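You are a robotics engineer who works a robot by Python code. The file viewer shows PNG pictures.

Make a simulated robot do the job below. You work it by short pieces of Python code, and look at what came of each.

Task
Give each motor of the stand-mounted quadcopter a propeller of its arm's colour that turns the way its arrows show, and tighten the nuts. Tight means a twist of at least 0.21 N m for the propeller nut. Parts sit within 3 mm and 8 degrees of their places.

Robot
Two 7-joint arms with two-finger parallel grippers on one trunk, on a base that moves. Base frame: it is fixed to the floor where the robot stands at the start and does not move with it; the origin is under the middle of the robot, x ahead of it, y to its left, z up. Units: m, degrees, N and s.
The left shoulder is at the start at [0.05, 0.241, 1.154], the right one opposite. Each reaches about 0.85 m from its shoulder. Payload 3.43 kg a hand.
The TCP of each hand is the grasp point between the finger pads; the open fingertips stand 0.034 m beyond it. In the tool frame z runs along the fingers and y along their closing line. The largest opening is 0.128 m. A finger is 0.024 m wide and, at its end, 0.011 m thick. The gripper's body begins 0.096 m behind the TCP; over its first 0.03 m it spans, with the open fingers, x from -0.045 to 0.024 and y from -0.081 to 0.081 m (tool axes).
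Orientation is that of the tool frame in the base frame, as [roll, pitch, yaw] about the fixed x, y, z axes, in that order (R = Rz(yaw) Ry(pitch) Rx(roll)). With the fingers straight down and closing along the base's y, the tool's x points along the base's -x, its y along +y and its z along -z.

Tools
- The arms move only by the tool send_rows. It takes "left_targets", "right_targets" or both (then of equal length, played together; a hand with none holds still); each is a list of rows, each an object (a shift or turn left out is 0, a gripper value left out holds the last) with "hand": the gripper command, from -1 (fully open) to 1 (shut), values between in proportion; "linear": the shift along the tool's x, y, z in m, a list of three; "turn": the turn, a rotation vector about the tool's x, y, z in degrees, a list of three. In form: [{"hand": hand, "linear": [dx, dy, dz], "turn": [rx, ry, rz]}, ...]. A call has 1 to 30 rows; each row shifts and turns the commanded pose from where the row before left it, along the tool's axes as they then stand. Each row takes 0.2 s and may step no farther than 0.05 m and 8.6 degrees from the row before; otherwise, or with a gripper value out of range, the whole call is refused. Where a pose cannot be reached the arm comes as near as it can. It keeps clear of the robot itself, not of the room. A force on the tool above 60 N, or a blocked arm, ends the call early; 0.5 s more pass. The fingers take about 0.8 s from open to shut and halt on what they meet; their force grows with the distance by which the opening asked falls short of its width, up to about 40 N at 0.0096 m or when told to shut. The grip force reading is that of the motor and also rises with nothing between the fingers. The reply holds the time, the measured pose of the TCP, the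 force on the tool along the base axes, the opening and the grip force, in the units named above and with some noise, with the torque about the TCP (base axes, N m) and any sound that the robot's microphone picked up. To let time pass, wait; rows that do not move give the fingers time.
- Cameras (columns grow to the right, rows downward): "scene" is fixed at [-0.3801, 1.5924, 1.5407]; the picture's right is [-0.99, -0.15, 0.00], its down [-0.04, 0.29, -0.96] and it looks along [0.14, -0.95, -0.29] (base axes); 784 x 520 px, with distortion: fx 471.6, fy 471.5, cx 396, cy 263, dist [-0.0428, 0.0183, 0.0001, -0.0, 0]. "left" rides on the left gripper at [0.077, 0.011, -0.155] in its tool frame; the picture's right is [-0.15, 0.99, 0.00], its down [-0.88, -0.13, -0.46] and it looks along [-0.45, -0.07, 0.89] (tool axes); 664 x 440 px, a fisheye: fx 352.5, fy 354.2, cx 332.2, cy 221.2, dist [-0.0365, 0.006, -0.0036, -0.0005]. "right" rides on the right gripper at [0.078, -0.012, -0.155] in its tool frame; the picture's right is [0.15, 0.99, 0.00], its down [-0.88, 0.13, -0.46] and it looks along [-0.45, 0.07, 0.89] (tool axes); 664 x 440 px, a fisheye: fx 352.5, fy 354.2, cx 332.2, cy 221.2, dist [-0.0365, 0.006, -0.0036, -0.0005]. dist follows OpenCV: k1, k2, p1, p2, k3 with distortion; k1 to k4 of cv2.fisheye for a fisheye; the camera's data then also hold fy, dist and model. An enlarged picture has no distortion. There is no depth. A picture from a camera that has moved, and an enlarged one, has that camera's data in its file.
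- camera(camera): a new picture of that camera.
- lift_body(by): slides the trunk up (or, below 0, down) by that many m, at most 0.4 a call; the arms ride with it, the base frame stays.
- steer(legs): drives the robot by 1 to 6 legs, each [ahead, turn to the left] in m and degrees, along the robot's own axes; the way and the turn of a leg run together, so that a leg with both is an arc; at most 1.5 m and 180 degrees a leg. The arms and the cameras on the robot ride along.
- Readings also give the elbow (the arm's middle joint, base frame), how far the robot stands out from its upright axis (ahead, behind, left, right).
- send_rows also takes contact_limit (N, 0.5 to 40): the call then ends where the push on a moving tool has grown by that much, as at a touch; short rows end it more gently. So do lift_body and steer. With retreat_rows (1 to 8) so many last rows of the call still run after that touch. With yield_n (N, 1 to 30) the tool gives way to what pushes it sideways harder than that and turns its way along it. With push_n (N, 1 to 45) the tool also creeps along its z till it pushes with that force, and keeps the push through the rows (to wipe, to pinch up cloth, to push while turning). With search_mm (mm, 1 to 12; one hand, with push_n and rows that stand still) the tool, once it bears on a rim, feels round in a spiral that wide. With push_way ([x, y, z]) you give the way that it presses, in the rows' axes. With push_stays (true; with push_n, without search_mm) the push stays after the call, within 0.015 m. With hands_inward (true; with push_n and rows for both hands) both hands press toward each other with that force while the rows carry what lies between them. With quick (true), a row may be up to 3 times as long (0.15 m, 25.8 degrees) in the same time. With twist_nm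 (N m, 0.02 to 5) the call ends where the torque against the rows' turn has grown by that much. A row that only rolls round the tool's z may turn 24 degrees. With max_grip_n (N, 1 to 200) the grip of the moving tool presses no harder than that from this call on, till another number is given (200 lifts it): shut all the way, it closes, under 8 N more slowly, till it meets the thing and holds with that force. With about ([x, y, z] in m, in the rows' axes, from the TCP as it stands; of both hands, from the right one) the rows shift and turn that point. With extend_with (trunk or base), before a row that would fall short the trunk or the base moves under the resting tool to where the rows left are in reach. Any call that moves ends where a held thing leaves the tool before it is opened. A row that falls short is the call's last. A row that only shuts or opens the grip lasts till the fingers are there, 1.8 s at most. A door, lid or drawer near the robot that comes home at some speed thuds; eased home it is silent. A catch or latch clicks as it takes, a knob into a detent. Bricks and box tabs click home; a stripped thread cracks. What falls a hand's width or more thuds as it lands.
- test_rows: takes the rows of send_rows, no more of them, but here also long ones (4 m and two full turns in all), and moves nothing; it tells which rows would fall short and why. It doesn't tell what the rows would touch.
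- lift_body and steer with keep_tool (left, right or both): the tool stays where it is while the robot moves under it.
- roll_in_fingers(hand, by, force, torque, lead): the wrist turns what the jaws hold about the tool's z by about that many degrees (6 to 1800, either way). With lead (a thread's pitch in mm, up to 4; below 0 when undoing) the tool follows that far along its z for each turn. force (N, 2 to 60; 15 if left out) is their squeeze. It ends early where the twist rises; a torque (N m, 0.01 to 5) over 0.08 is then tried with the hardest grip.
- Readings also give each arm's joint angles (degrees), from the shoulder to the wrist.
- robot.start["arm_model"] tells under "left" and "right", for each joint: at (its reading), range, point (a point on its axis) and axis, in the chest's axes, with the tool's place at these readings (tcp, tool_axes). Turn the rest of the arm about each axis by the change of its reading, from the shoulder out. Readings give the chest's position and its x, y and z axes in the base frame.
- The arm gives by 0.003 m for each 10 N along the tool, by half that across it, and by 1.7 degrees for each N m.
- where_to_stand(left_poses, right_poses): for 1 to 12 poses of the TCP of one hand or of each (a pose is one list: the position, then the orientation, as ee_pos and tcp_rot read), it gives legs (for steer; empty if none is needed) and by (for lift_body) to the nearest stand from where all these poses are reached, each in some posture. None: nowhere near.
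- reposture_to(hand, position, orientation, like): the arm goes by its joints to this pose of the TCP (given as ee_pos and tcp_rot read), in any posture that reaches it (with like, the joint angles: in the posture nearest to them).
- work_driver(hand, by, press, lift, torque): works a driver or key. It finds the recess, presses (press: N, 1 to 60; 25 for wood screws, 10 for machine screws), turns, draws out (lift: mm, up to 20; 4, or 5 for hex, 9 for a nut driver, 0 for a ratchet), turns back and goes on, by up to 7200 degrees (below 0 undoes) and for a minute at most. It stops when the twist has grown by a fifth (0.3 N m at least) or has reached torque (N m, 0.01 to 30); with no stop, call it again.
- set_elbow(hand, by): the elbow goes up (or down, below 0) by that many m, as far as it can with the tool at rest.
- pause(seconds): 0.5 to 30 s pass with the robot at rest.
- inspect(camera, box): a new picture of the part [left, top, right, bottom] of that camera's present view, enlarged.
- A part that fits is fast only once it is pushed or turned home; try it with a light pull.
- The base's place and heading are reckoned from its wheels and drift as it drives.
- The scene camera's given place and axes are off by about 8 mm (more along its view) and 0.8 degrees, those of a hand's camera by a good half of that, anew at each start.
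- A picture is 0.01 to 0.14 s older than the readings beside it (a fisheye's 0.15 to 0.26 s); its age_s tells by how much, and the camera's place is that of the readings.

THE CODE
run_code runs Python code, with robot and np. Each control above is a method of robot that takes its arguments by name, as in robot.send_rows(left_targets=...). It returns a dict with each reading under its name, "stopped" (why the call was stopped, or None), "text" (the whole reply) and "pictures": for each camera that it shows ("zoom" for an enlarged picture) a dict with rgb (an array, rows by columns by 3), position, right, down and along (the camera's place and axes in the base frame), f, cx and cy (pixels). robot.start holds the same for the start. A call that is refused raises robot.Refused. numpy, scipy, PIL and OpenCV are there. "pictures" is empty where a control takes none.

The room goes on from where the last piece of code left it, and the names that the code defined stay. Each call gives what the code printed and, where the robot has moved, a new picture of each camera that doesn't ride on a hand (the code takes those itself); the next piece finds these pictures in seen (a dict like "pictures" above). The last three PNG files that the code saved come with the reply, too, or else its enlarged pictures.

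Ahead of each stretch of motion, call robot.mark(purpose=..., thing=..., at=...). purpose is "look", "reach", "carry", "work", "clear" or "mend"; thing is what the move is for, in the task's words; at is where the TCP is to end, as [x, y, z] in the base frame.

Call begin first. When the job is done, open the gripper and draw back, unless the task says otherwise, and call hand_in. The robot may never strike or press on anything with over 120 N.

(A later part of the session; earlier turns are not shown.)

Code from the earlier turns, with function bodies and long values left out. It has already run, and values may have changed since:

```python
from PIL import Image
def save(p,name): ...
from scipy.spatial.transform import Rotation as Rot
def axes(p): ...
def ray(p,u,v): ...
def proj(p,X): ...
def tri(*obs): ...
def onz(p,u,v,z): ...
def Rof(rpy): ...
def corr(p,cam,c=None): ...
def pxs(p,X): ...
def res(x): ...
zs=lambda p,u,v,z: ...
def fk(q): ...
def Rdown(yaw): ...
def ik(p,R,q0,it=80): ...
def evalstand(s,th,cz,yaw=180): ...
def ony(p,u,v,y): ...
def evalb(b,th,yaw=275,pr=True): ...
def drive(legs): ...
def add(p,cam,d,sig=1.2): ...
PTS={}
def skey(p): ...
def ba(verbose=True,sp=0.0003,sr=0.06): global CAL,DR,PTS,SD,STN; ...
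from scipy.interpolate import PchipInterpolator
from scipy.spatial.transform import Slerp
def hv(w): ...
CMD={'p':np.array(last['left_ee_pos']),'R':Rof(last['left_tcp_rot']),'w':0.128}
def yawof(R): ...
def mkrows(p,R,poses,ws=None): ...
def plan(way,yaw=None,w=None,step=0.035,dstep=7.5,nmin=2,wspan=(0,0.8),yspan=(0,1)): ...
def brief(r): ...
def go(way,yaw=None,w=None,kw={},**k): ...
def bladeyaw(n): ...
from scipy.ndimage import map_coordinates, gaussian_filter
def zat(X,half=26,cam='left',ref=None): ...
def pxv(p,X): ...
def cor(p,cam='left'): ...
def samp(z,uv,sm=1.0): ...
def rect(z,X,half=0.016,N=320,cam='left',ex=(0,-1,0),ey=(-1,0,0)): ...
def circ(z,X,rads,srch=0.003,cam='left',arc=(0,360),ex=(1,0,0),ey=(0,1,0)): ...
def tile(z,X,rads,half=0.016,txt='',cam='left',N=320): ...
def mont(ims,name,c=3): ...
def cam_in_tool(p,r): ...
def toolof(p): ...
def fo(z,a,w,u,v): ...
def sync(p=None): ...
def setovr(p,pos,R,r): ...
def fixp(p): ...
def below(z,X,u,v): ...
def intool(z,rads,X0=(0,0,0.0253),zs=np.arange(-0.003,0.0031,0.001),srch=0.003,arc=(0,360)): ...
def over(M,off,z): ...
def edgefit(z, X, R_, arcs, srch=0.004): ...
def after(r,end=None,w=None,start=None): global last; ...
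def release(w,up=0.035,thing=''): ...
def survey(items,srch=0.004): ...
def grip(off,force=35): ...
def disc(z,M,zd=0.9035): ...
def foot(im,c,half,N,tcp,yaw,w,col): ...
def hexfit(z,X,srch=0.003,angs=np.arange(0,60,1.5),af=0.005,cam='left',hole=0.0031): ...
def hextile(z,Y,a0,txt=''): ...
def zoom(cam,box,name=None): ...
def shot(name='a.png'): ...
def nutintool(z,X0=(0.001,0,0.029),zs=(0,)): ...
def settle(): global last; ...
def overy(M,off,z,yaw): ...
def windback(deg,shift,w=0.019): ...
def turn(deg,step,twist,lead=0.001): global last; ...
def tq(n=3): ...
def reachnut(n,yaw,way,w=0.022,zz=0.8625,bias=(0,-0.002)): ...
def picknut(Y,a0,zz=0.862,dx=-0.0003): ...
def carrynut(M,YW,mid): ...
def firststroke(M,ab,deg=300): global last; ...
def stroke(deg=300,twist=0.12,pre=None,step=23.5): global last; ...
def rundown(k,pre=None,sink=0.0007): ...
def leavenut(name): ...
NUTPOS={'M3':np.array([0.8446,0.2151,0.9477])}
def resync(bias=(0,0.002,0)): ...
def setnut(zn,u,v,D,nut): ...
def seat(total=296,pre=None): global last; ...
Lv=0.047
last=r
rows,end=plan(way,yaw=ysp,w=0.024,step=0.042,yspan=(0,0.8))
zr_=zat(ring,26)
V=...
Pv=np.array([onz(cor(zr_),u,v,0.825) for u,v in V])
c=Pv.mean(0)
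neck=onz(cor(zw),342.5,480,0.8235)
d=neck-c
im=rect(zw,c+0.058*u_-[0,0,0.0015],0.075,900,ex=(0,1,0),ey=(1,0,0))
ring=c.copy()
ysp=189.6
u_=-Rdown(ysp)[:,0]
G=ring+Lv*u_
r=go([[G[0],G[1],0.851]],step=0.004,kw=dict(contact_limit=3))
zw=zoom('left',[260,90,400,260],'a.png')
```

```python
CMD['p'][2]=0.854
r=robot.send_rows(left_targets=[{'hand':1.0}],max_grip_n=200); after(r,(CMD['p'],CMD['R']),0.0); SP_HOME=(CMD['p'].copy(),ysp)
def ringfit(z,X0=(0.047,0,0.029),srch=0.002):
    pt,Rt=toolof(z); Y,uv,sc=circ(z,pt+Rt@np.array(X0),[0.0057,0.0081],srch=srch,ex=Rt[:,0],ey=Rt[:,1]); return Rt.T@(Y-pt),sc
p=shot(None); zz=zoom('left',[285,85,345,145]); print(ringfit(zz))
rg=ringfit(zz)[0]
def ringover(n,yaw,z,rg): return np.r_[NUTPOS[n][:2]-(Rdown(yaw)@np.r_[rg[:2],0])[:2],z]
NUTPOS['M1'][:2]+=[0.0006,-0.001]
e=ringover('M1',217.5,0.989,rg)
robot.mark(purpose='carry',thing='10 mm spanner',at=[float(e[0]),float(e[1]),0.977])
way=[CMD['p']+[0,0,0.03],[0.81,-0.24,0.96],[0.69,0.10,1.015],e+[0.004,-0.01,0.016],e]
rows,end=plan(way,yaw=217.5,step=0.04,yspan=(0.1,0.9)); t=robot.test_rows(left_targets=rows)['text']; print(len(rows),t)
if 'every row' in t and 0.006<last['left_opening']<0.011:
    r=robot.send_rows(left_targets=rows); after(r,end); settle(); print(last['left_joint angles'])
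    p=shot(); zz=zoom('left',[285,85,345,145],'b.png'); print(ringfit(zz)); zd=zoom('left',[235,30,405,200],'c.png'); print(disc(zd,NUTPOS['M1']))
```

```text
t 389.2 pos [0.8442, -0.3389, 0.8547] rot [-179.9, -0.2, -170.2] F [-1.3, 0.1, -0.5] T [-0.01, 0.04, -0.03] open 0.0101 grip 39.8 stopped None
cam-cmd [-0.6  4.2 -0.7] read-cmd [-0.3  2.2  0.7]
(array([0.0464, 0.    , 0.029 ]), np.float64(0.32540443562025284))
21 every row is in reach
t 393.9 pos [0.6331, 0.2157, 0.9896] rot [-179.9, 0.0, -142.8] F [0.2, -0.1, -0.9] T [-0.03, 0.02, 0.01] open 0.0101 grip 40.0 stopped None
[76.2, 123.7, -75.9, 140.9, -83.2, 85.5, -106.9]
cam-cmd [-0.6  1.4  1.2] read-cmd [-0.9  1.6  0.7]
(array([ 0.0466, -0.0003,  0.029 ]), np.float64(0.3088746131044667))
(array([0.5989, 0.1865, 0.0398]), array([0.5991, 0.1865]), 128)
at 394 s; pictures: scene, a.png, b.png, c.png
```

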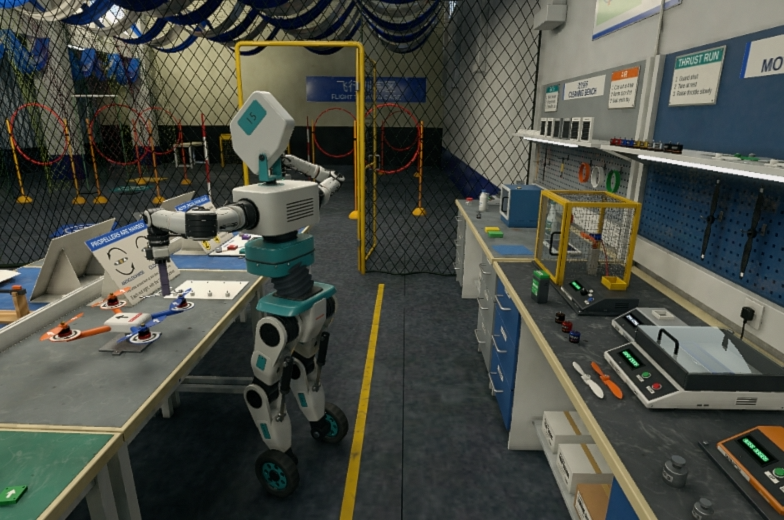

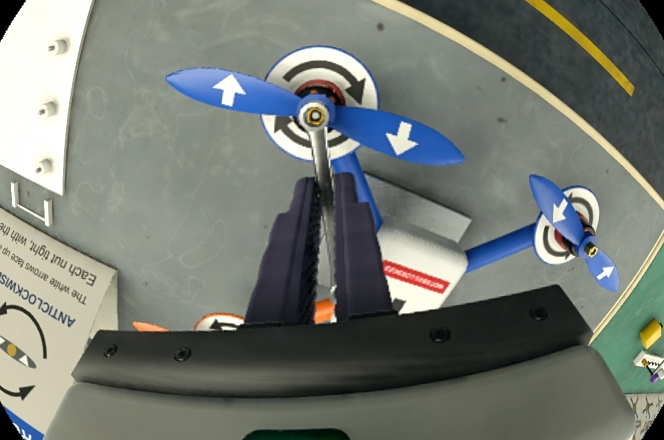

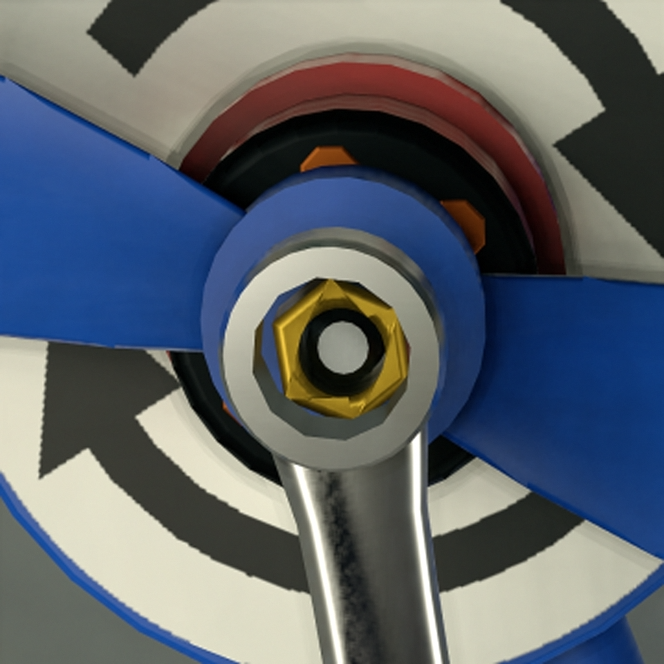

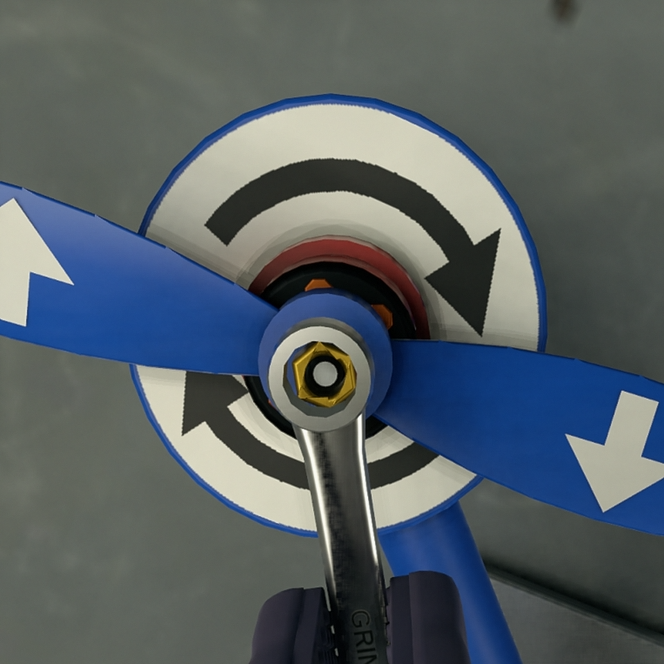

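```python
def dodfit(z,X0,srch=0.001):
    pt,Rt=toolof(z); q=cor(z); d=0.00004; N=int(2*(0.009+srch)/d)|1; h=(N-1)/2*d; g=np.linspace(-h,h,N)
    G=pt+Rt@np.array(X0)+g[None,:,None]*Rt[:,0]+g[:,None,None]*Rt[:,1]
    im=np.log(samp(z,pxv(q,G),0.7)+15)
    gx=np.stack([gaussian_filter(im[...,k],2,order=(0,1)) for k in range(3)],-1);gy=np.stack([gaussian_filter(im[...,k],2,order=(1,0)) for k in range(3)],-1)
    c0=(N-1)//2;m=int(srch/d);best=(0,)
    for af in (0.0055,0.0056,0.0057):
      for a0 in np.arange(9,22,1.0):
        S=np.zeros((2*m+1,2*m+1))
        for k in range(12):
            a=np.radians(a0+30*k);c_,s_=np.cos(a),np.sin(a);E=np.sqrt(np.linalg.norm(gx*c_+gy*s_,axis=-1))
            for t in np.linspace(-0.0014,0.0014,7):
                j=int(round(c0+(af*c_-t*s_)/d));i=int(round(c0+(af*s_+t*c_)/d));S+=E[i-m:i+m+1,j-m:j+m+1]
        S=gaussian_filter(S,1)/84;i,j=np.unravel_index(S.argmax(),S.shape)
        if S.max()>best[0]: best=(round(S.max(),3),af,a0-15,np.array(X0)+[(j-m)*d,(i-m)*d,0])
    return best
CMD['p'][2]+=0.0009; p=shot(None); zz=zoom('left',[285,85,345,145]); zd=zoom('left',[235,30,405,200])
df=dodfit(zz,(0.0466,-0.0002,0.029)); print(df); rg=df[3]
pt,Rt=toolof(zz)
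S=onz(cor(zz),343,347.5,0.9446); sc,a0,Y=hexfit(zz,np.r_[S[:2],0.9477],srch=0.001,angs=np.arange(0,60,0.75)); D=disc(zd,S)
print('shaft',S,'hex',sc,a0,Y,'disc',D,'ring now',pt+Rt@rg,'yaw',yawof(Rt))
mont([hextile(zz,Y,a0),tile(zz,pt+Rt@rg,[0.0058,0.0081],0.011)],'a.png',2)
```

```text
cam-cmd [-0.6  1.4  0.3] read-cmd [-0.9  1.6 -0.2]
(np.float64(0.454), 0.0055, np.float64(-1.0), array([ 0.0465, -0.0003,  0.029 ]))
shaft [0.5989 0.1866 0.9446] hex 0.32759996685473614 7.5 [0.5986 0.1865 0.9477] disc (array([0.5991, 0.1865, 0.04  ]), array([0.5991, 0.1865]), 128) ring now [0.5971 0.1856 0.9609] yaw 217.31149157576593
at 394 s; pictures: a.png
```

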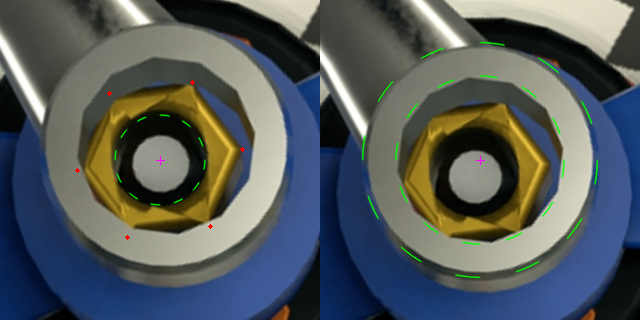

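```python
def ringon(n,XY,yaw,zend=0.9768):
    NUTPOS[n][:2]=XY
    e=ringover(n,yaw,zend,rg)
    go([np.r_[e[:2],0.9865]],yaw=yaw,step=0.006)
    r=go([e],step=0.003,kw=dict(contact_limit=2.5)); settle(); brief(last)
    p=shot(None); zz=zoom('left',[285,85,345,145],'b.png'); print(dodfit(zz,rg)); return r,zz
r,zz=ringon('M1',[0.5988,0.1865],216.8)
zoom('scene',[155,283,200,313],'c.png');
```

```text
t 395.2 pos [0.6364, 0.2156, 0.9878] rot [-179.8, 0.0, -143.1] F [-0.6, 0.0, -0.3] T [0.0, 0.02, 0.02] open 0.0101 grip 40.1 stopped None
t 396.4 pos [0.6363, 0.2162, 0.9815] rot [-179.8, -0.1, -143.1] F [-0.4, 0.2, 1.2] T [-0.04, 0.04, 0.04] open 0.0101 grip 39.7 stopped stopped in row 4 (left hand): the force on the tool changed by as much as was asked; the commanded pose now lies on the row's line, as far along as the tool got
t 396.9 pos [0.6363, 0.2162, 0.9815] rot [-179.8, -0.1, -143.1] F [0.4, 0.0, -0.2] T [-0.03, 0.01, 0.03] open 0.0101 grip 40.0 stopped None
cam-cmd [-0.9  3.4  0.3] read-cmd [0.4 1.6 0. ]
(np.float64(0.566), 0.0055, np.float64(-1.0), array([ 0.0465, -0.0003,  0.029 ]))
at 397 s; pictures: scene, b.png, c.png
```

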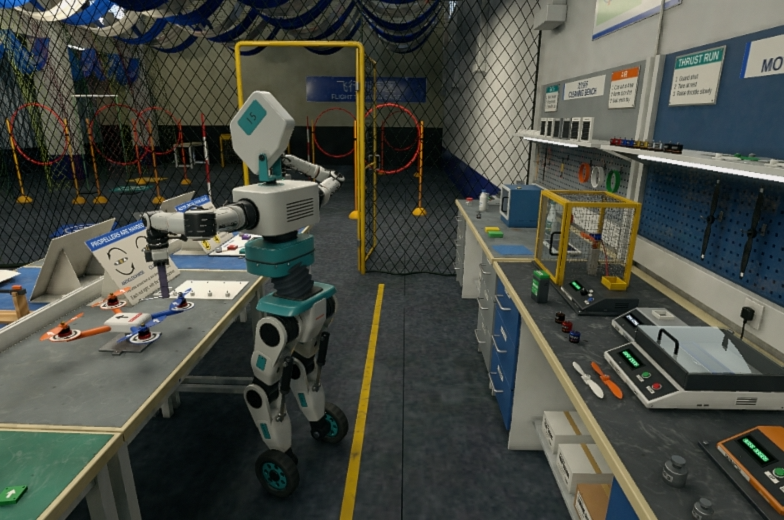

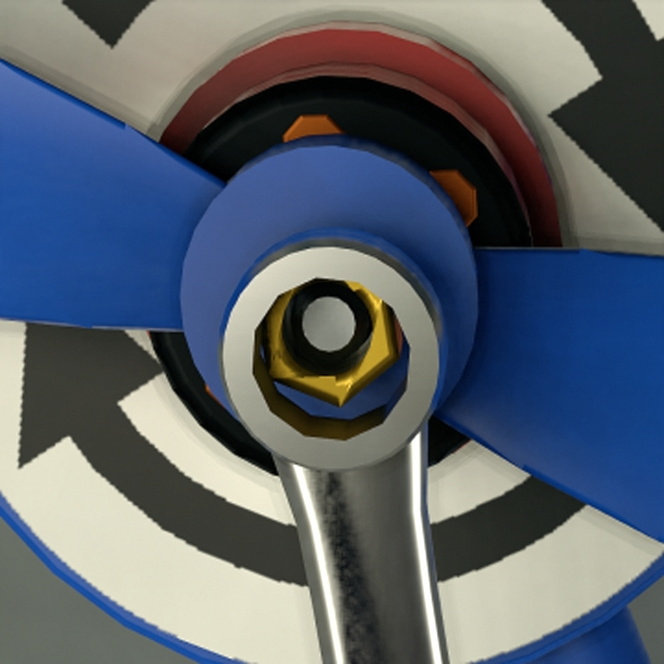

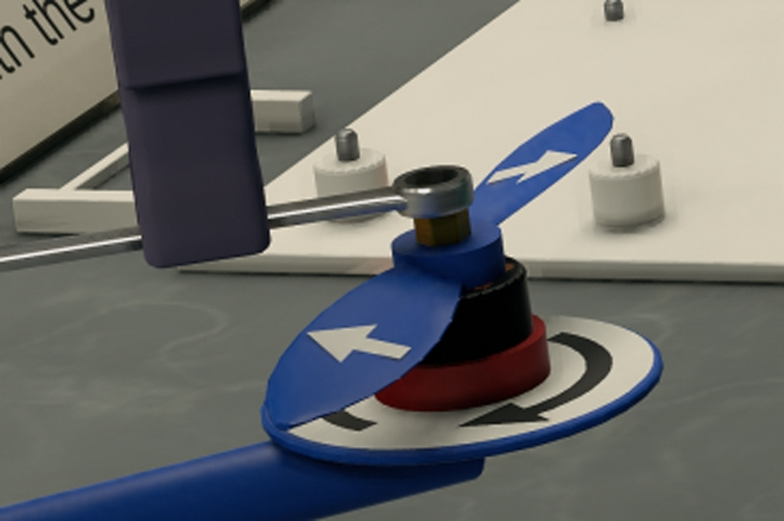

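```python
def tipfind(z,X):
    Y,uv,sc=circ(z,np.r_[X[:2],0.9446],[0.00205],srch=0.003); return Y,uv,sc
def ringerr(z,n):
    pt,Rt=toolof(z); Y,uv,sc=tipfind(z,NUTPOS[n]); e=Rt.T@(Y-pt); print('tip px',uv,round(sc,2),'nut - ring (tool mm)',(e[:2]-rg[:2])*1000); return e[:2]-rg[:2]
e=ringerr(zz,'M1')
c=CMD['p']+CMD['R']@[e[0],e[1],0]
go([c+[0,0,0.0012]],step=0.003,nmin=1); settle()
p=shot(None); zz=zoom('left',[285,85,345,145],'b.png'); e=ringerr(zz,'M1')
```

```text
tip px [328.5242 323.6714] 0.62 nut - ring (tool mm) [ 1.217  -0.3908]
t 397.4 pos [0.6336, 0.2167, 0.9824] rot [-179.8, 0.0, -143.1] F [0.5, 0.8, -0.5] T [0.0, -0.01, -0.02] open 0.0101 grip 39.7 stopped None
cam-cmd [ 0.5  2.1 -1. ] read-cmd [-1.5  3.2 -0.4]
tip px [336.725  339.3197] 0.62 nut - ring (tool mm) [-0.1723 -0.0649]
at 398 s; pictures: scene, b.png
```

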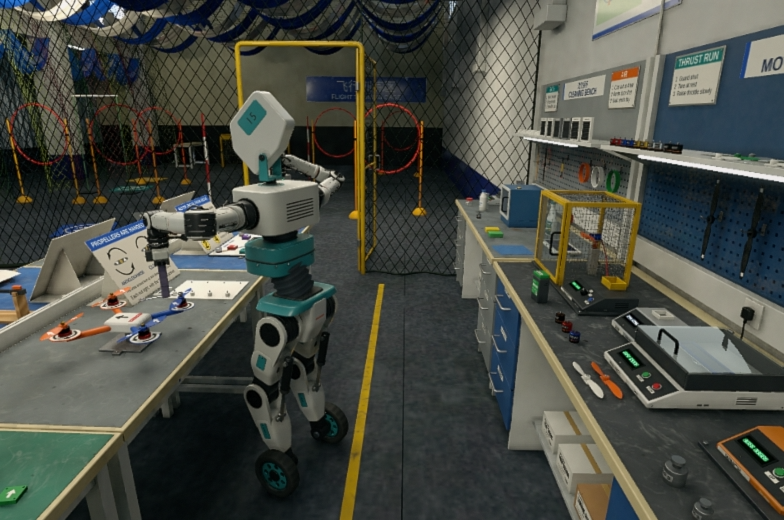

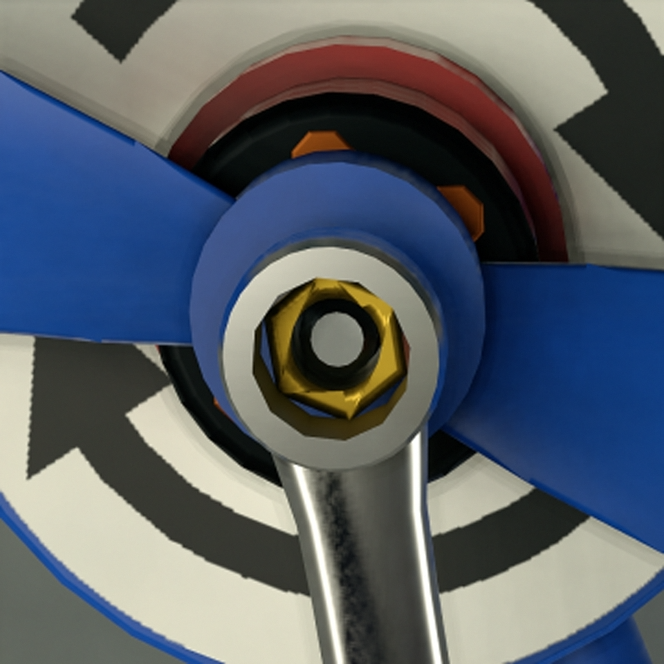

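```python
r=go([np.r_[CMD['p'][:2],0.976]],step=0.003,kw=dict(contact_limit=3)); settle(); brief(last)
p=shot(None); zz=zoom('left',[285,85,345,145],'b.png'); print(dodfit(zz,rg)); e=ringerr(zz,'M1')
zoom('scene',[155,283,200,313],'c.png');
```

```text
t 398.9 pos [0.6353, 0.2148, 0.976] rot [-179.8, 0.0, -143.1] F [0.1, 0.2, -0.7] T [0.06, 0.01, 0.03] open 0.0101 grip 40.1 stopped None
t 399.4 pos [0.6353, 0.2148, 0.9761] rot [-179.8, 0.0, -143.1] F [-0.2, -0.5, -0.2] T [0.03, 0.04, -0.01] open 0.0101 grip 40.1 stopped None
cam-cmd [ 0.3  1.5 -0.8] read-cmd [0.2 1.3 0.1]
(np.float64(0.62), 0.0055, np.float64(-1.0), array([ 0.0465, -0.0003,  0.029 ]))
tip px [332.4458 352.665 ] 0.64 nut - ring (tool mm) [ 0.066  -0.0095]
at 399 s; pictures: scene, b.png, c.png
```

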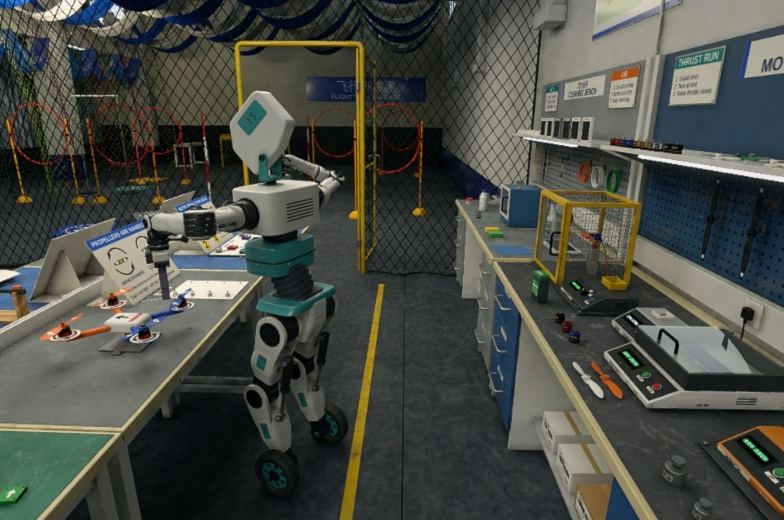

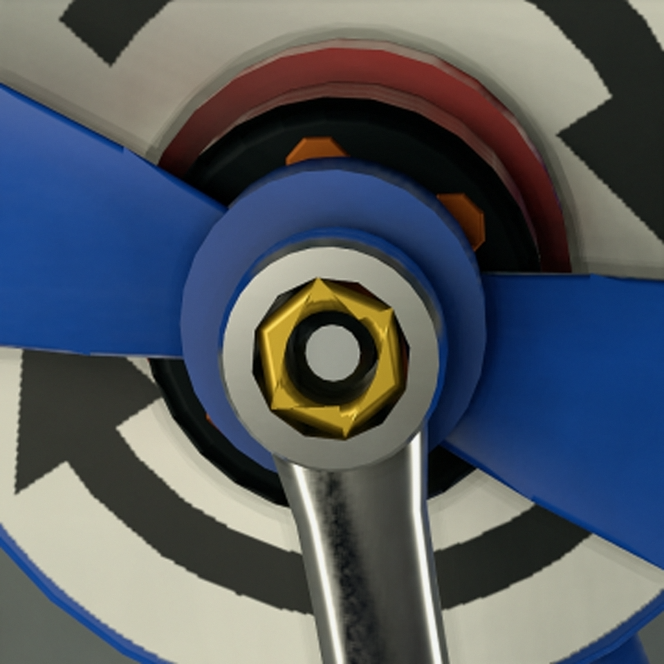

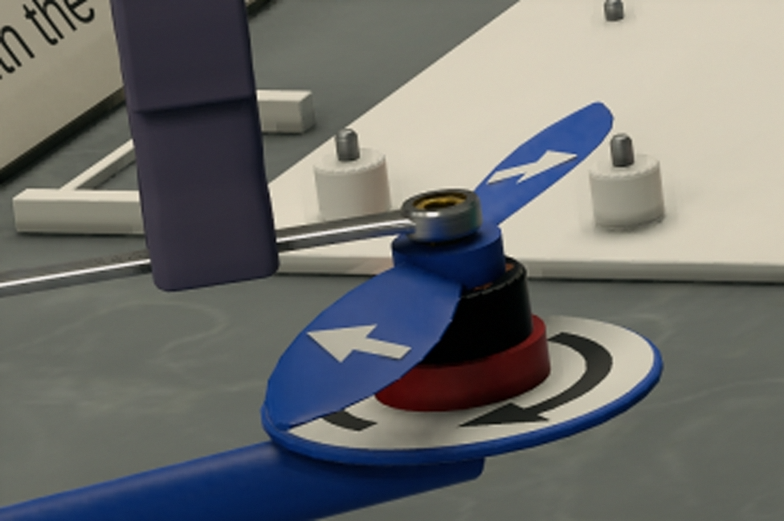

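```python
def tnut(r):
    R=Rof(r['left_tcp_rot']); d=-(R@np.r_[rg[:2],0]); F=np.array(r['left_wrist_force'])
    return r['left_wrist_torque'][2]+d[0]*F[1]-d[1]*F[0]
def swing(deg,n=None):
    global last
    n=n or max(1,int(np.ceil(abs(deg)/2.0))); ab=np.array([rg[0]+0.0003,rg[1]+0.0002,0.033])
    r=robot.send_rows(left_targets=[{'turn':[0,0,deg/n]}]*n,about=ab.tolist()); last=r
    R2=CMD['R']@Rot.from_euler('z',deg,degrees=True).as_matrix(); CMD['p']=CMD['p']+CMD['R']@ab-R2@ab; CMD['R']=R2
    t=tnut(r); print('yaw',r['left_tcp_rot'][2],'F',r['left_wrist_force'],'T',r['left_wrist_torque'],'twist on nut',round(t,3),'open',r['left_opening'],r['stopped'],[l for l in r['text'].split('\n') if 'sound' in l or 'heard' in l]); return t
robot.mark(purpose='work',thing='propeller nut',at=[float(x) for x in ringover('M1',200,0.976,rg)])
tot=0
for i in range(4):
    t=swing(3); tot+=3
    if t>0.3 or last['stopped']: break
print(tot,[round(tnut(settle()),3) for i in range(2)])
p=shot(None); zz=zoom('left',[285,85,345,145],'b.png'); print(dodfit(zz,rg,0.002))
Y,uv,sc=tipfind(zz,NUTPOS['M1']); print(hexfit(zz,np.r_[Y[:2],0.9477],srch=0.0005,angs=np.arange(0,60,0.75)))
```

```text
yaw -145.9 F [-0.2, -0.9, -0.5] T [-0.04, -0.03, 0.05] twist on nut 0.021 open 0.0101 None []
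yaw -149.0 F [1.1, -0.6, 1.8] T [-0.07, 0.06, 0.12] twist on nut 0.07 open 0.0101 None []
yaw -151.8 F [-0.5, 1.9, 0.4] T [-0.01, -0.01, 0.28] twist on nut 0.369 open 0.0101 None []
9 [np.float64(0.309), np.float64(0.265)]
cam-cmd [ 0.2  4.8 -0.2] read-cmd [-0.3  2.7  0.6]
(np.float64(0.618), 0.0055, np.float64(-1.0), array([ 0.0466, -0.0006,  0.029 ]))
(np.float64(0.4151720141327795), np.float64(28.5), array([0.598 , 0.185 , 0.9477]))
at 403 s; pictures: scene, b.png
```

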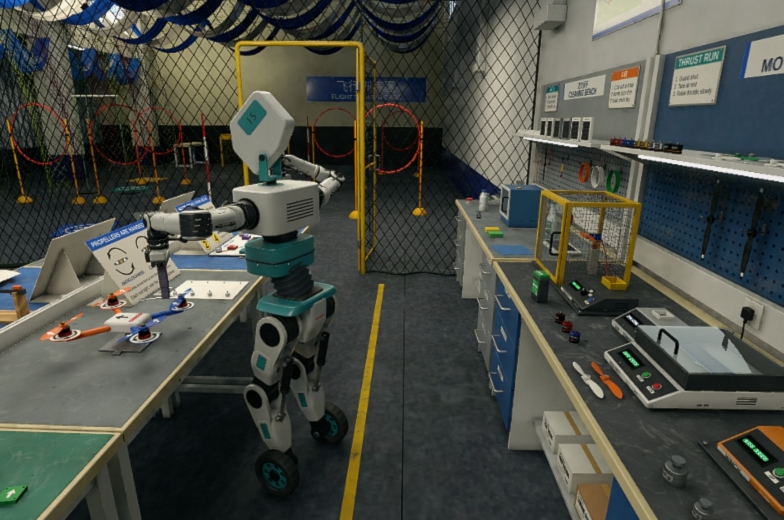

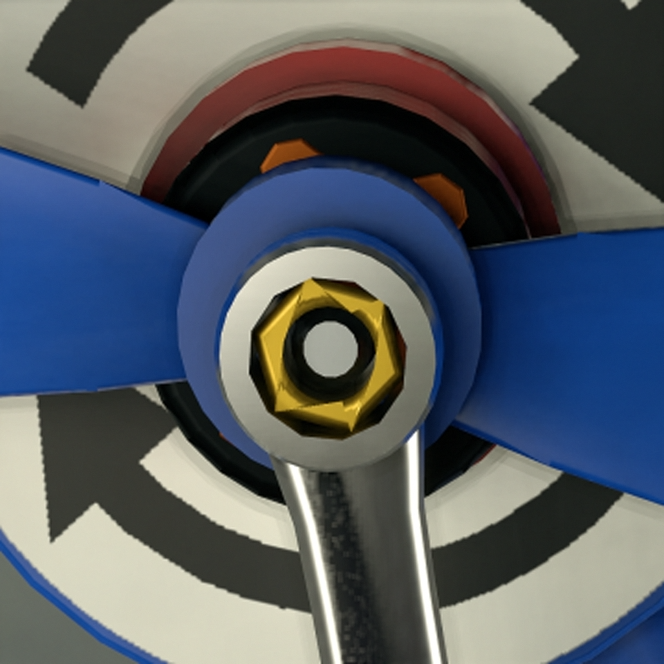

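```python
TW={'M1':0.31}
def ringoff():
    robot.mark(purpose='clear',thing='10 mm spanner',at=[float(x) for x in CMD['p']+[0,0,0.012]])
    ab=np.array([rg[0]+0.0003,rg[1]+0.0002,0.033]); deg=-3.5
    rows=[{'turn':[0,0,deg]},{'linear':[0,0,-0.003]},{'linear':[0,0,-0.004]},{'linear':[0,0,-0.006]}]
    r=robot.send_rows(left_targets=rows,about=ab.tolist(),contact_limit=12)
    R2=CMD['R']@Rot.from_euler('z',deg,degrees=True).as_matrix(); after(r,(CMD['p']+CMD['R']@ab-R2@ab+[0,0,0.013],R2)); return r
def tohover(n,yaw,mid):
    e=ringover(n,yaw,0.9845,rg)
    robot.mark(purpose='carry',thing='10 mm spanner',at=[float(e[0]),float(e[1]),0.977])
    rows,end=plan([CMD['p']+[0,0,0.012]]+mid+[e+[0,0,0.012],e],yaw=yaw,step=0.035,yspan=(0.05,0.85)); t=robot.test_rows(left_targets=rows)['text']
    if 'every row' not in t: print(t); return None
    r=robot.send_rows(left_targets=rows); after(r,end); settle(); print(last['left_joint angles'])
    return lookring(n)
def lookring(n):
    p=shot(); zz=zoom('left',[285,85,345,145],'b.png'); zd=zoom('left',[235,30,405,200]); D=disc(zd,NUTPOS[n]); print('disc',D)
    pt,Rt=toolof(zz); dz=(0.040/D[0][2]-1)*(zz['position'][2]-0.9035); print('height error mm',round(dz*1000,1))
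    Y,uv,sc=circ(zz,np.r_[D[0][:2],0.9446-dz],[0.00205],srch=0.002); df=dodfit(zz,rg); e=(Rt.T@(Y-pt))[:2]-df[3][:2]
    print('ring',df,'tip',uv,round(sc,2),'nut - ring (tool mm)',e*1000,'yaw',round(yawof(Rt),1)); return e,dz
rg=np.array([0.0465,-0.0003,0.029])
r=ringoff()
if not r['stopped']:
    NUTPOS['M2'][:2]+=[0.0015,-0.0005]
    e,dz=tohover('M2',242.2,[[0.615,0.34,1.012]])
```

```text
t 404.0 pos [0.6373, 0.2123, 0.989] rot [179.7, -0.2, -148.7] F [0.3, 0.3, -0.3] T [0.0, -0.01, 0.01] open 0.0101 grip 39.6 stopped None
t 407.1 pos [0.5898, 0.4773, 0.9852] rot [179.7, 0.1, -118.1] F [-0.5, 0.5, -1.0] T [0.07, -0.02, 0.01] open 0.0101 grip 39.6 stopped None
[79.9, 135.5, -86.7, 97.8, -83.6, 85.4, -137.9]
cam-cmd [ 1.4  0.7 -0.3] read-cmd [0.7 1.3 1. ]
disc (array([0.5686, 0.4352, 0.04  ]), array([0.5686, 0.4352]), 132)
height error mm -0.1
ring (np.float64(0.428), 0.0055, np.float64(0.0), array([ 0.0466, -0.0003,  0.029 ])) tip [329.3335 346.267 ] 0.55 nut - ring (tool mm) [-0.9344 -0.775 ] yaw 242.0
at 408 s; pictures: scene, a.png, b.png
```

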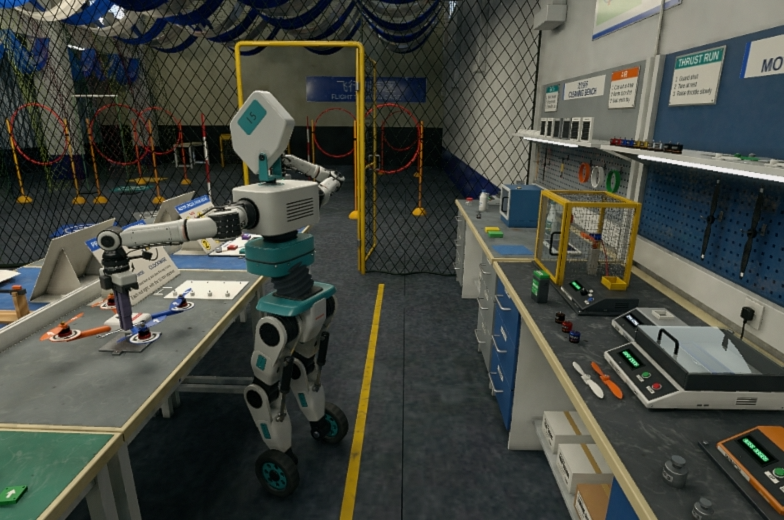

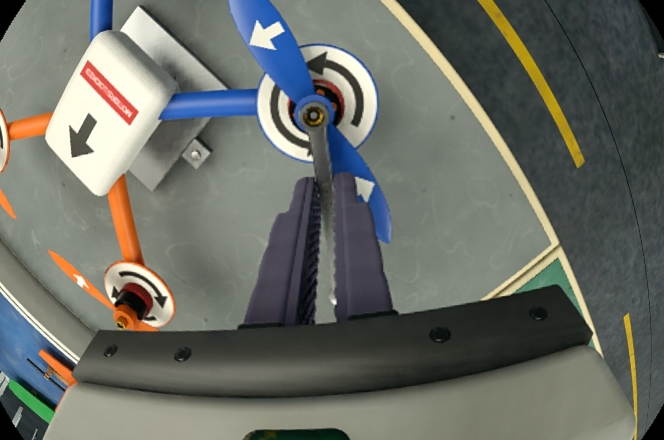

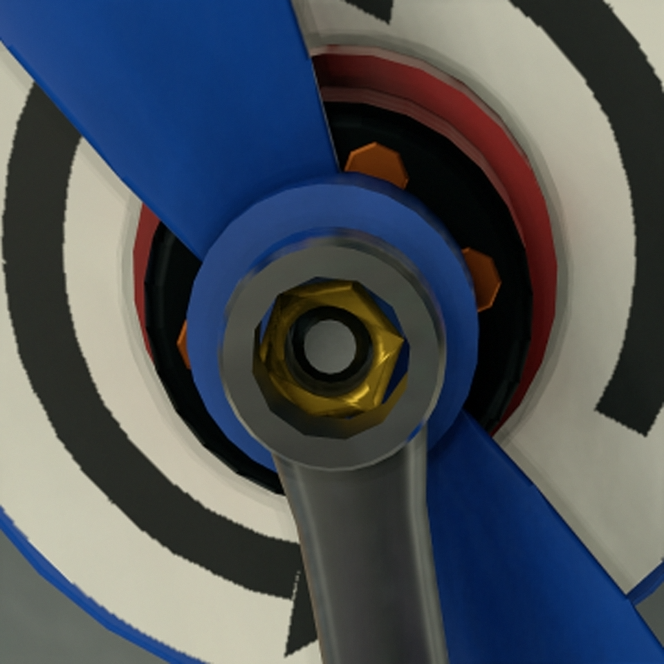

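```python
def fitring(n,e,dz,zend=0.977):
    CMD['p'][2]+=dz
    for k in range(2):
        if np.linalg.norm(e)<0.0004: break
        c=CMD['p']+CMD['R']@[e[0],e[1],0]; c[2]=0.9835
        go([c],step=0.004,nmin=1); settle(); e,dz=lookring(n)
    if np.linalg.norm(e)>0.0006: print('not centred'); return None
    c=CMD['p']+CMD['R']@[e[0]*0.5,e[1]*0.5,0]
    r=go([np.r_[c[:2],zend]],step=0.003,kw=dict(contact_limit=3))
    p=shot(None); zz=zoom('left',[285,85,345,145],'b.png'); return r
r=fitring('M2',e,dz)
zoom('scene',[112,308,172,348],'c.png');
```

```text
t 408.1 pos [0.5904, 0.4781, 0.9837] rot [179.7, 0.0, -118.1] F [0.5, 0.4, 0.0] T [-0.01, -0.02, -0.03] open 0.0101 grip 39.7 stopped None
cam-cmd [-0.4  2.6 -0.8] read-cmd [0.4 1.6 0.3]
disc (array([0.5689, 0.4345, 0.04  ]), array([0.5689, 0.4345]), 132)
height error mm -0.2
ring (np.float64(0.404), 0.0055, np.float64(0.0), array([ 0.0466, -0.0003,  0.029 ])) tip [328.6898 329.7233] 0.54 nut - ring (tool mm) [ 0.4135 -0.5665] yaw 242.0
t 409.1 pos [0.5905, 0.4775, 0.9841] rot [179.7, 0.1, -118.1] F [0.1, 0.6, 0.3] T [-0.02, -0.04, 0.03] open 0.0101 grip 39.8 stopped None
cam-cmd [-0.5  1.2 -0.7] read-cmd [-0.1  1.8  0.6]
disc (array([0.5692, 0.4349, 0.0401]), array([0.5692, 0.4348]), 132)
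height error mm -0.3
ring (np.float64(0.415), 0.0055, np.float64(0.0), array([ 0.0466, -0.0003,  0.029 ])) tip [337.1159 340.2301] 0.55 nut - ring (tool mm) [-0.3773 -0.0621] yaw 242.0
t 410.7 pos [0.5911, 0.4773, 0.9825] rot [179.7, 0.1, -118.1] F [-0.6, 0.0, 0.4] T [-0.04, 0.03, 0.02] open 0.0101 grip 39.7 stopped stopped in row 3 (left hand): the force on the tool changed by as much as was asked; the commanded pose now lies on the row's line, as far along as the tool got
cam-cmd [ 1.5  0.7 -0.5] read-cmd [0.6 1.4 0. ]
at 411 s; pictures: scene, a.png, b.png, c.png
```

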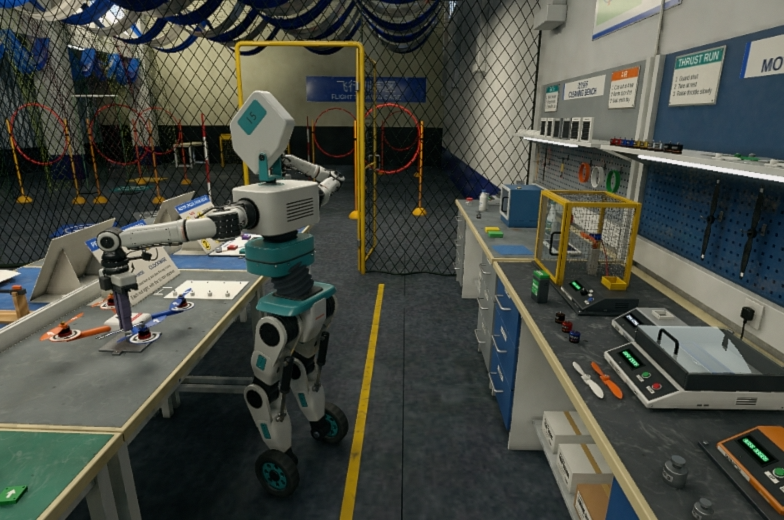

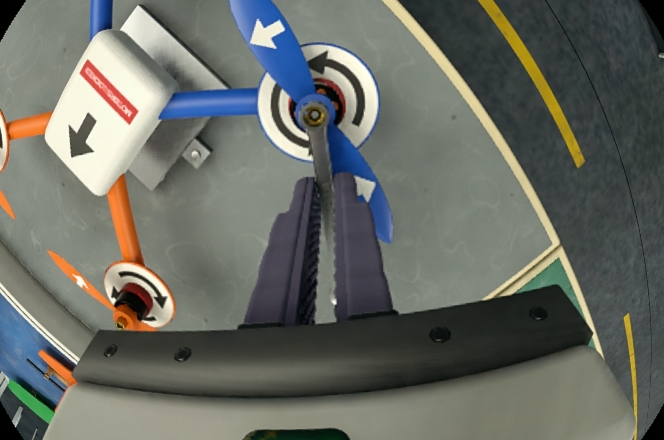

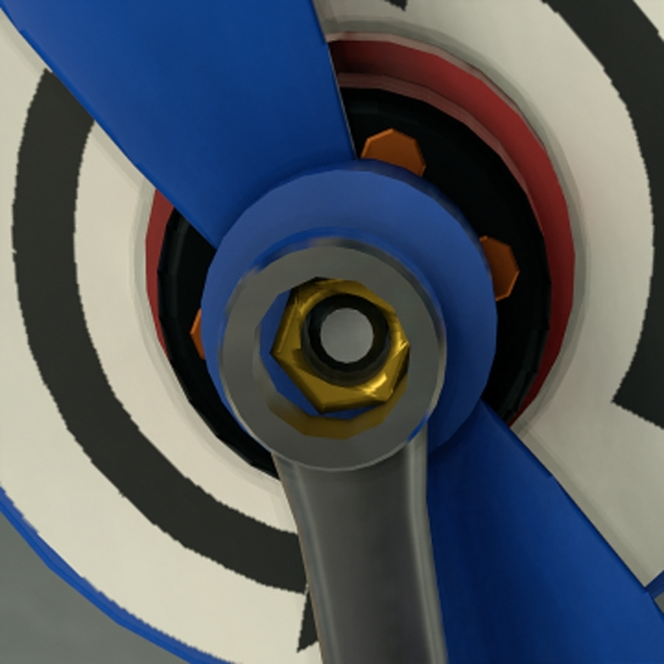

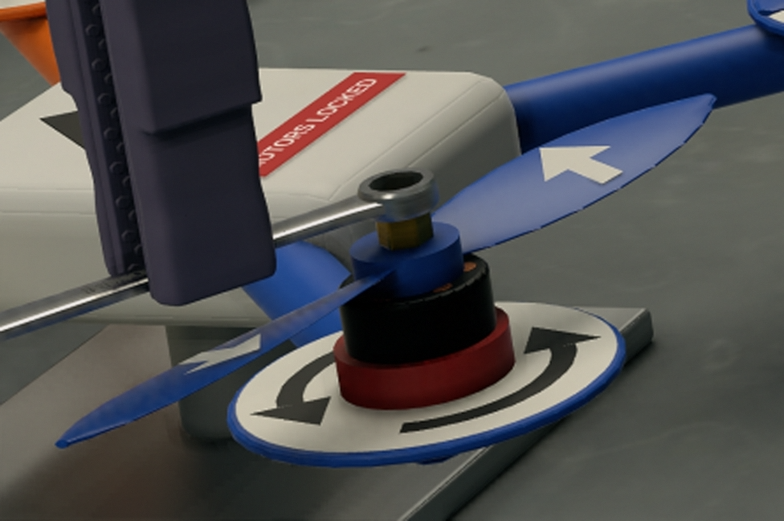

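```python
settle(); e,dz=lookring('M2')
def slideon(e,zend=0.977):
    global last
    z0=CMD['p'][2]; c=CMD['p']+CMD['R']@[e[0],e[1],0]
    r=go([np.r_[c[:2]+0.25*(c-CMD['p'])[:2],z0-0.0008],np.r_[c[:2],z0-0.002],np.r_[c[:2],zend]],step=0.0015,kw=dict(contact_limit=6))
    p=shot(None); zz=zoom('left',[285,85,345,145],'b.png'); return r
r=slideon(e)
zoom('scene',[112,308,172,348],'c.png');
```

```text
cam-cmd [-0.1  1.9 -1.3] read-cmd [ 1.   2.6 -0.5]
disc (array([0.5691, 0.4346, 0.0401]), array([0.569 , 0.4345]), 132)
height error mm -0.7
ring (np.float64(0.399), 0.0055, np.float64(0.0), array([ 0.0466, -0.0003,  0.029 ])) tip [336.5251 336.515 ] 0.56 nut - ring (tool mm) [0.1127 0.0408] yaw 242.0
t 412.7 pos [0.5921, 0.4779, 0.9805] rot [179.8, -0.2, -118.0] F [0.0, 0.9, -0.2] T [-0.01, 0.02, 0.02] open 0.0101 grip 40.1 stopped stopped in row 5 (left hand): the force on the tool changed by as much as was asked; the commanded pose now lies on the row's line, as far along as the tool got
cam-cmd [0.3 2.5 2. ] read-cmd [1.7 2.1 0. ]
at 413 s; pictures: scene, a.png, b.png, c.png
```

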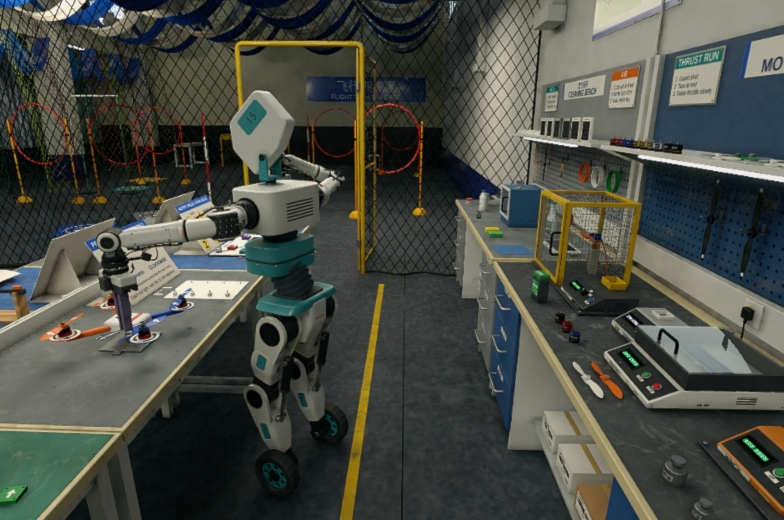

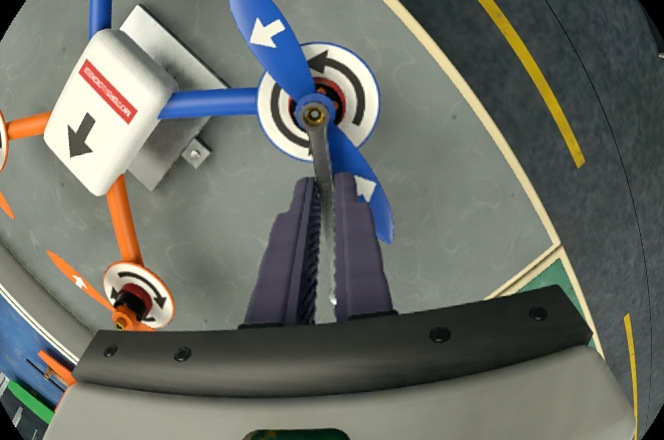

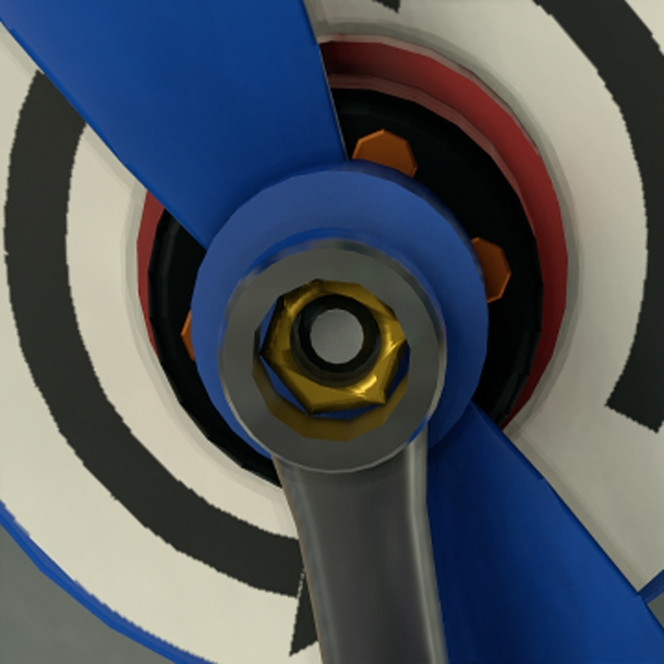

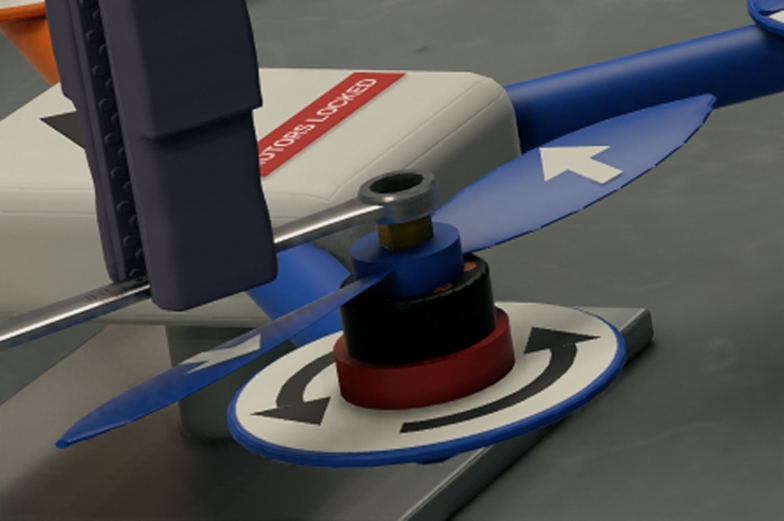

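```python
TILT=Rot.from_euler('y',-1.5,degrees=True).as_matrix()
def RT(yaw): return Rdown(yaw)@TILT
rg=np.array([0.0467,-0.0003,0.0275])
def ringnow(): return CMD['p']+CMD['R']@rg
def ringgo(way,yaw=None,step=0.03,dstep=7.0,nmin=1,kw={},yspan=(0,1),test=False):
    # path of the ring's top centre
    P=np.array([ringnow()]+[np.array(x,float) for x in way]); d=np.r_[0,np.cumsum(np.maximum(np.linalg.norm(np.diff(P,axis=0),axis=1),1e-6))]
    f=PchipInterpolator(d/d[-1],P); y0=yawof(CMD['R']); y1=y0 if yaw is None else yaw
    sl=Slerp([0,1],Rot.from_matrix([CMD['R'],RT(y1)]))
    for n in range(nmin,31):
        t=np.arange(1,n+1)/n; s=0.55*t+0.45*(3*t**2-2*t**3); sy=np.clip((s-yspan[0])/(yspan[1]-yspan[0]),0,1)
        Rs=sl(sy).as_matrix(); poses=[(f(a)-R@rg,R) for a,R in zip(s,Rs)]; rows=mkrows(CMD['p'],CMD['R'],poses)
        if max(np.linalg.norm(r['linear']) for r in rows)<=step and max(np.linalg.norm(r['turn']) for r in rows)<=dstep: break
    if test:
        t=robot.test_rows(left_targets=rows)['text']
        if 'every row' not in t: print(t); return None
    r=robot.send_rows(left_targets=rows,**kw); after(r,poses[-1]); return r
def lookring(n,fixz=True):
    p=shot(); zz=zoom('left',[285,85,345,145],'b.png'); zd=zoom('left',[235,30,405,200]); D=disc(zd,NUTPOS[n])
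    pt,Rt=toolof(zz); dz=(0.040/D[0][2]-1)*(zz['position'][2]-0.9035)
    Y,uv,sc=circ(zz,np.r_[D[0][:2],0.9446-dz],[0.00205],srch=0.002); df=dodfit(zz,rg); Rg=pt+Rt@df[3]; e=(Y-Rg)[:2]
    print('height err',round(dz*1000,1),'ring',df,'ring top z',round(Rg[2]+dz,4),'tip',uv,round(sc,2),'nut - ring (base mm)',e*1000,'yaw',round(yawof(Rt),1)); return e,dz
robot.mark(purpose='mend',thing='10 mm spanner',at=[0.567,0.481,0.977])
CMD['p'][2]=0.9812; c=ringnow()
r=ringgo([c+[0,0,0.002],c+[0,0,0.0035]],yaw=272.3,yspan=(0.3,1),test=True); settle(); print(last['left_joint angles'])
e,dz=lookring('M2')
zoom('scene',[112,308,172,348],'c.png');
```

```text
t 414.7 pos [0.5681, 0.4823, 0.9856] rot [180.0, 1.4, -87.9] F [-0.1, -0.7, -0.4] T [-0.01, 0.01, 0.0] open 0.0101 grip 40.5 stopped None
[77.9, 139.4, -86.9, 99.5, -83.0, 83.2, -110.0]
cam-cmd [ 0.7  4.  -0.5] read-cmd [ 1.3  2.  -0.1]
height err -0.2 ring (np.float64(0.344), 0.0055, np.float64(0.0), array([ 0.0467, -0.0002,  0.0275])) ring top z 0.9571 tip [346.4636 320.6426] 0.47 nut - ring (base mm) [-0.6636 -0.2914] yaw 272.1
at 415 s; pictures: scene, a.png, b.png, c.png
```

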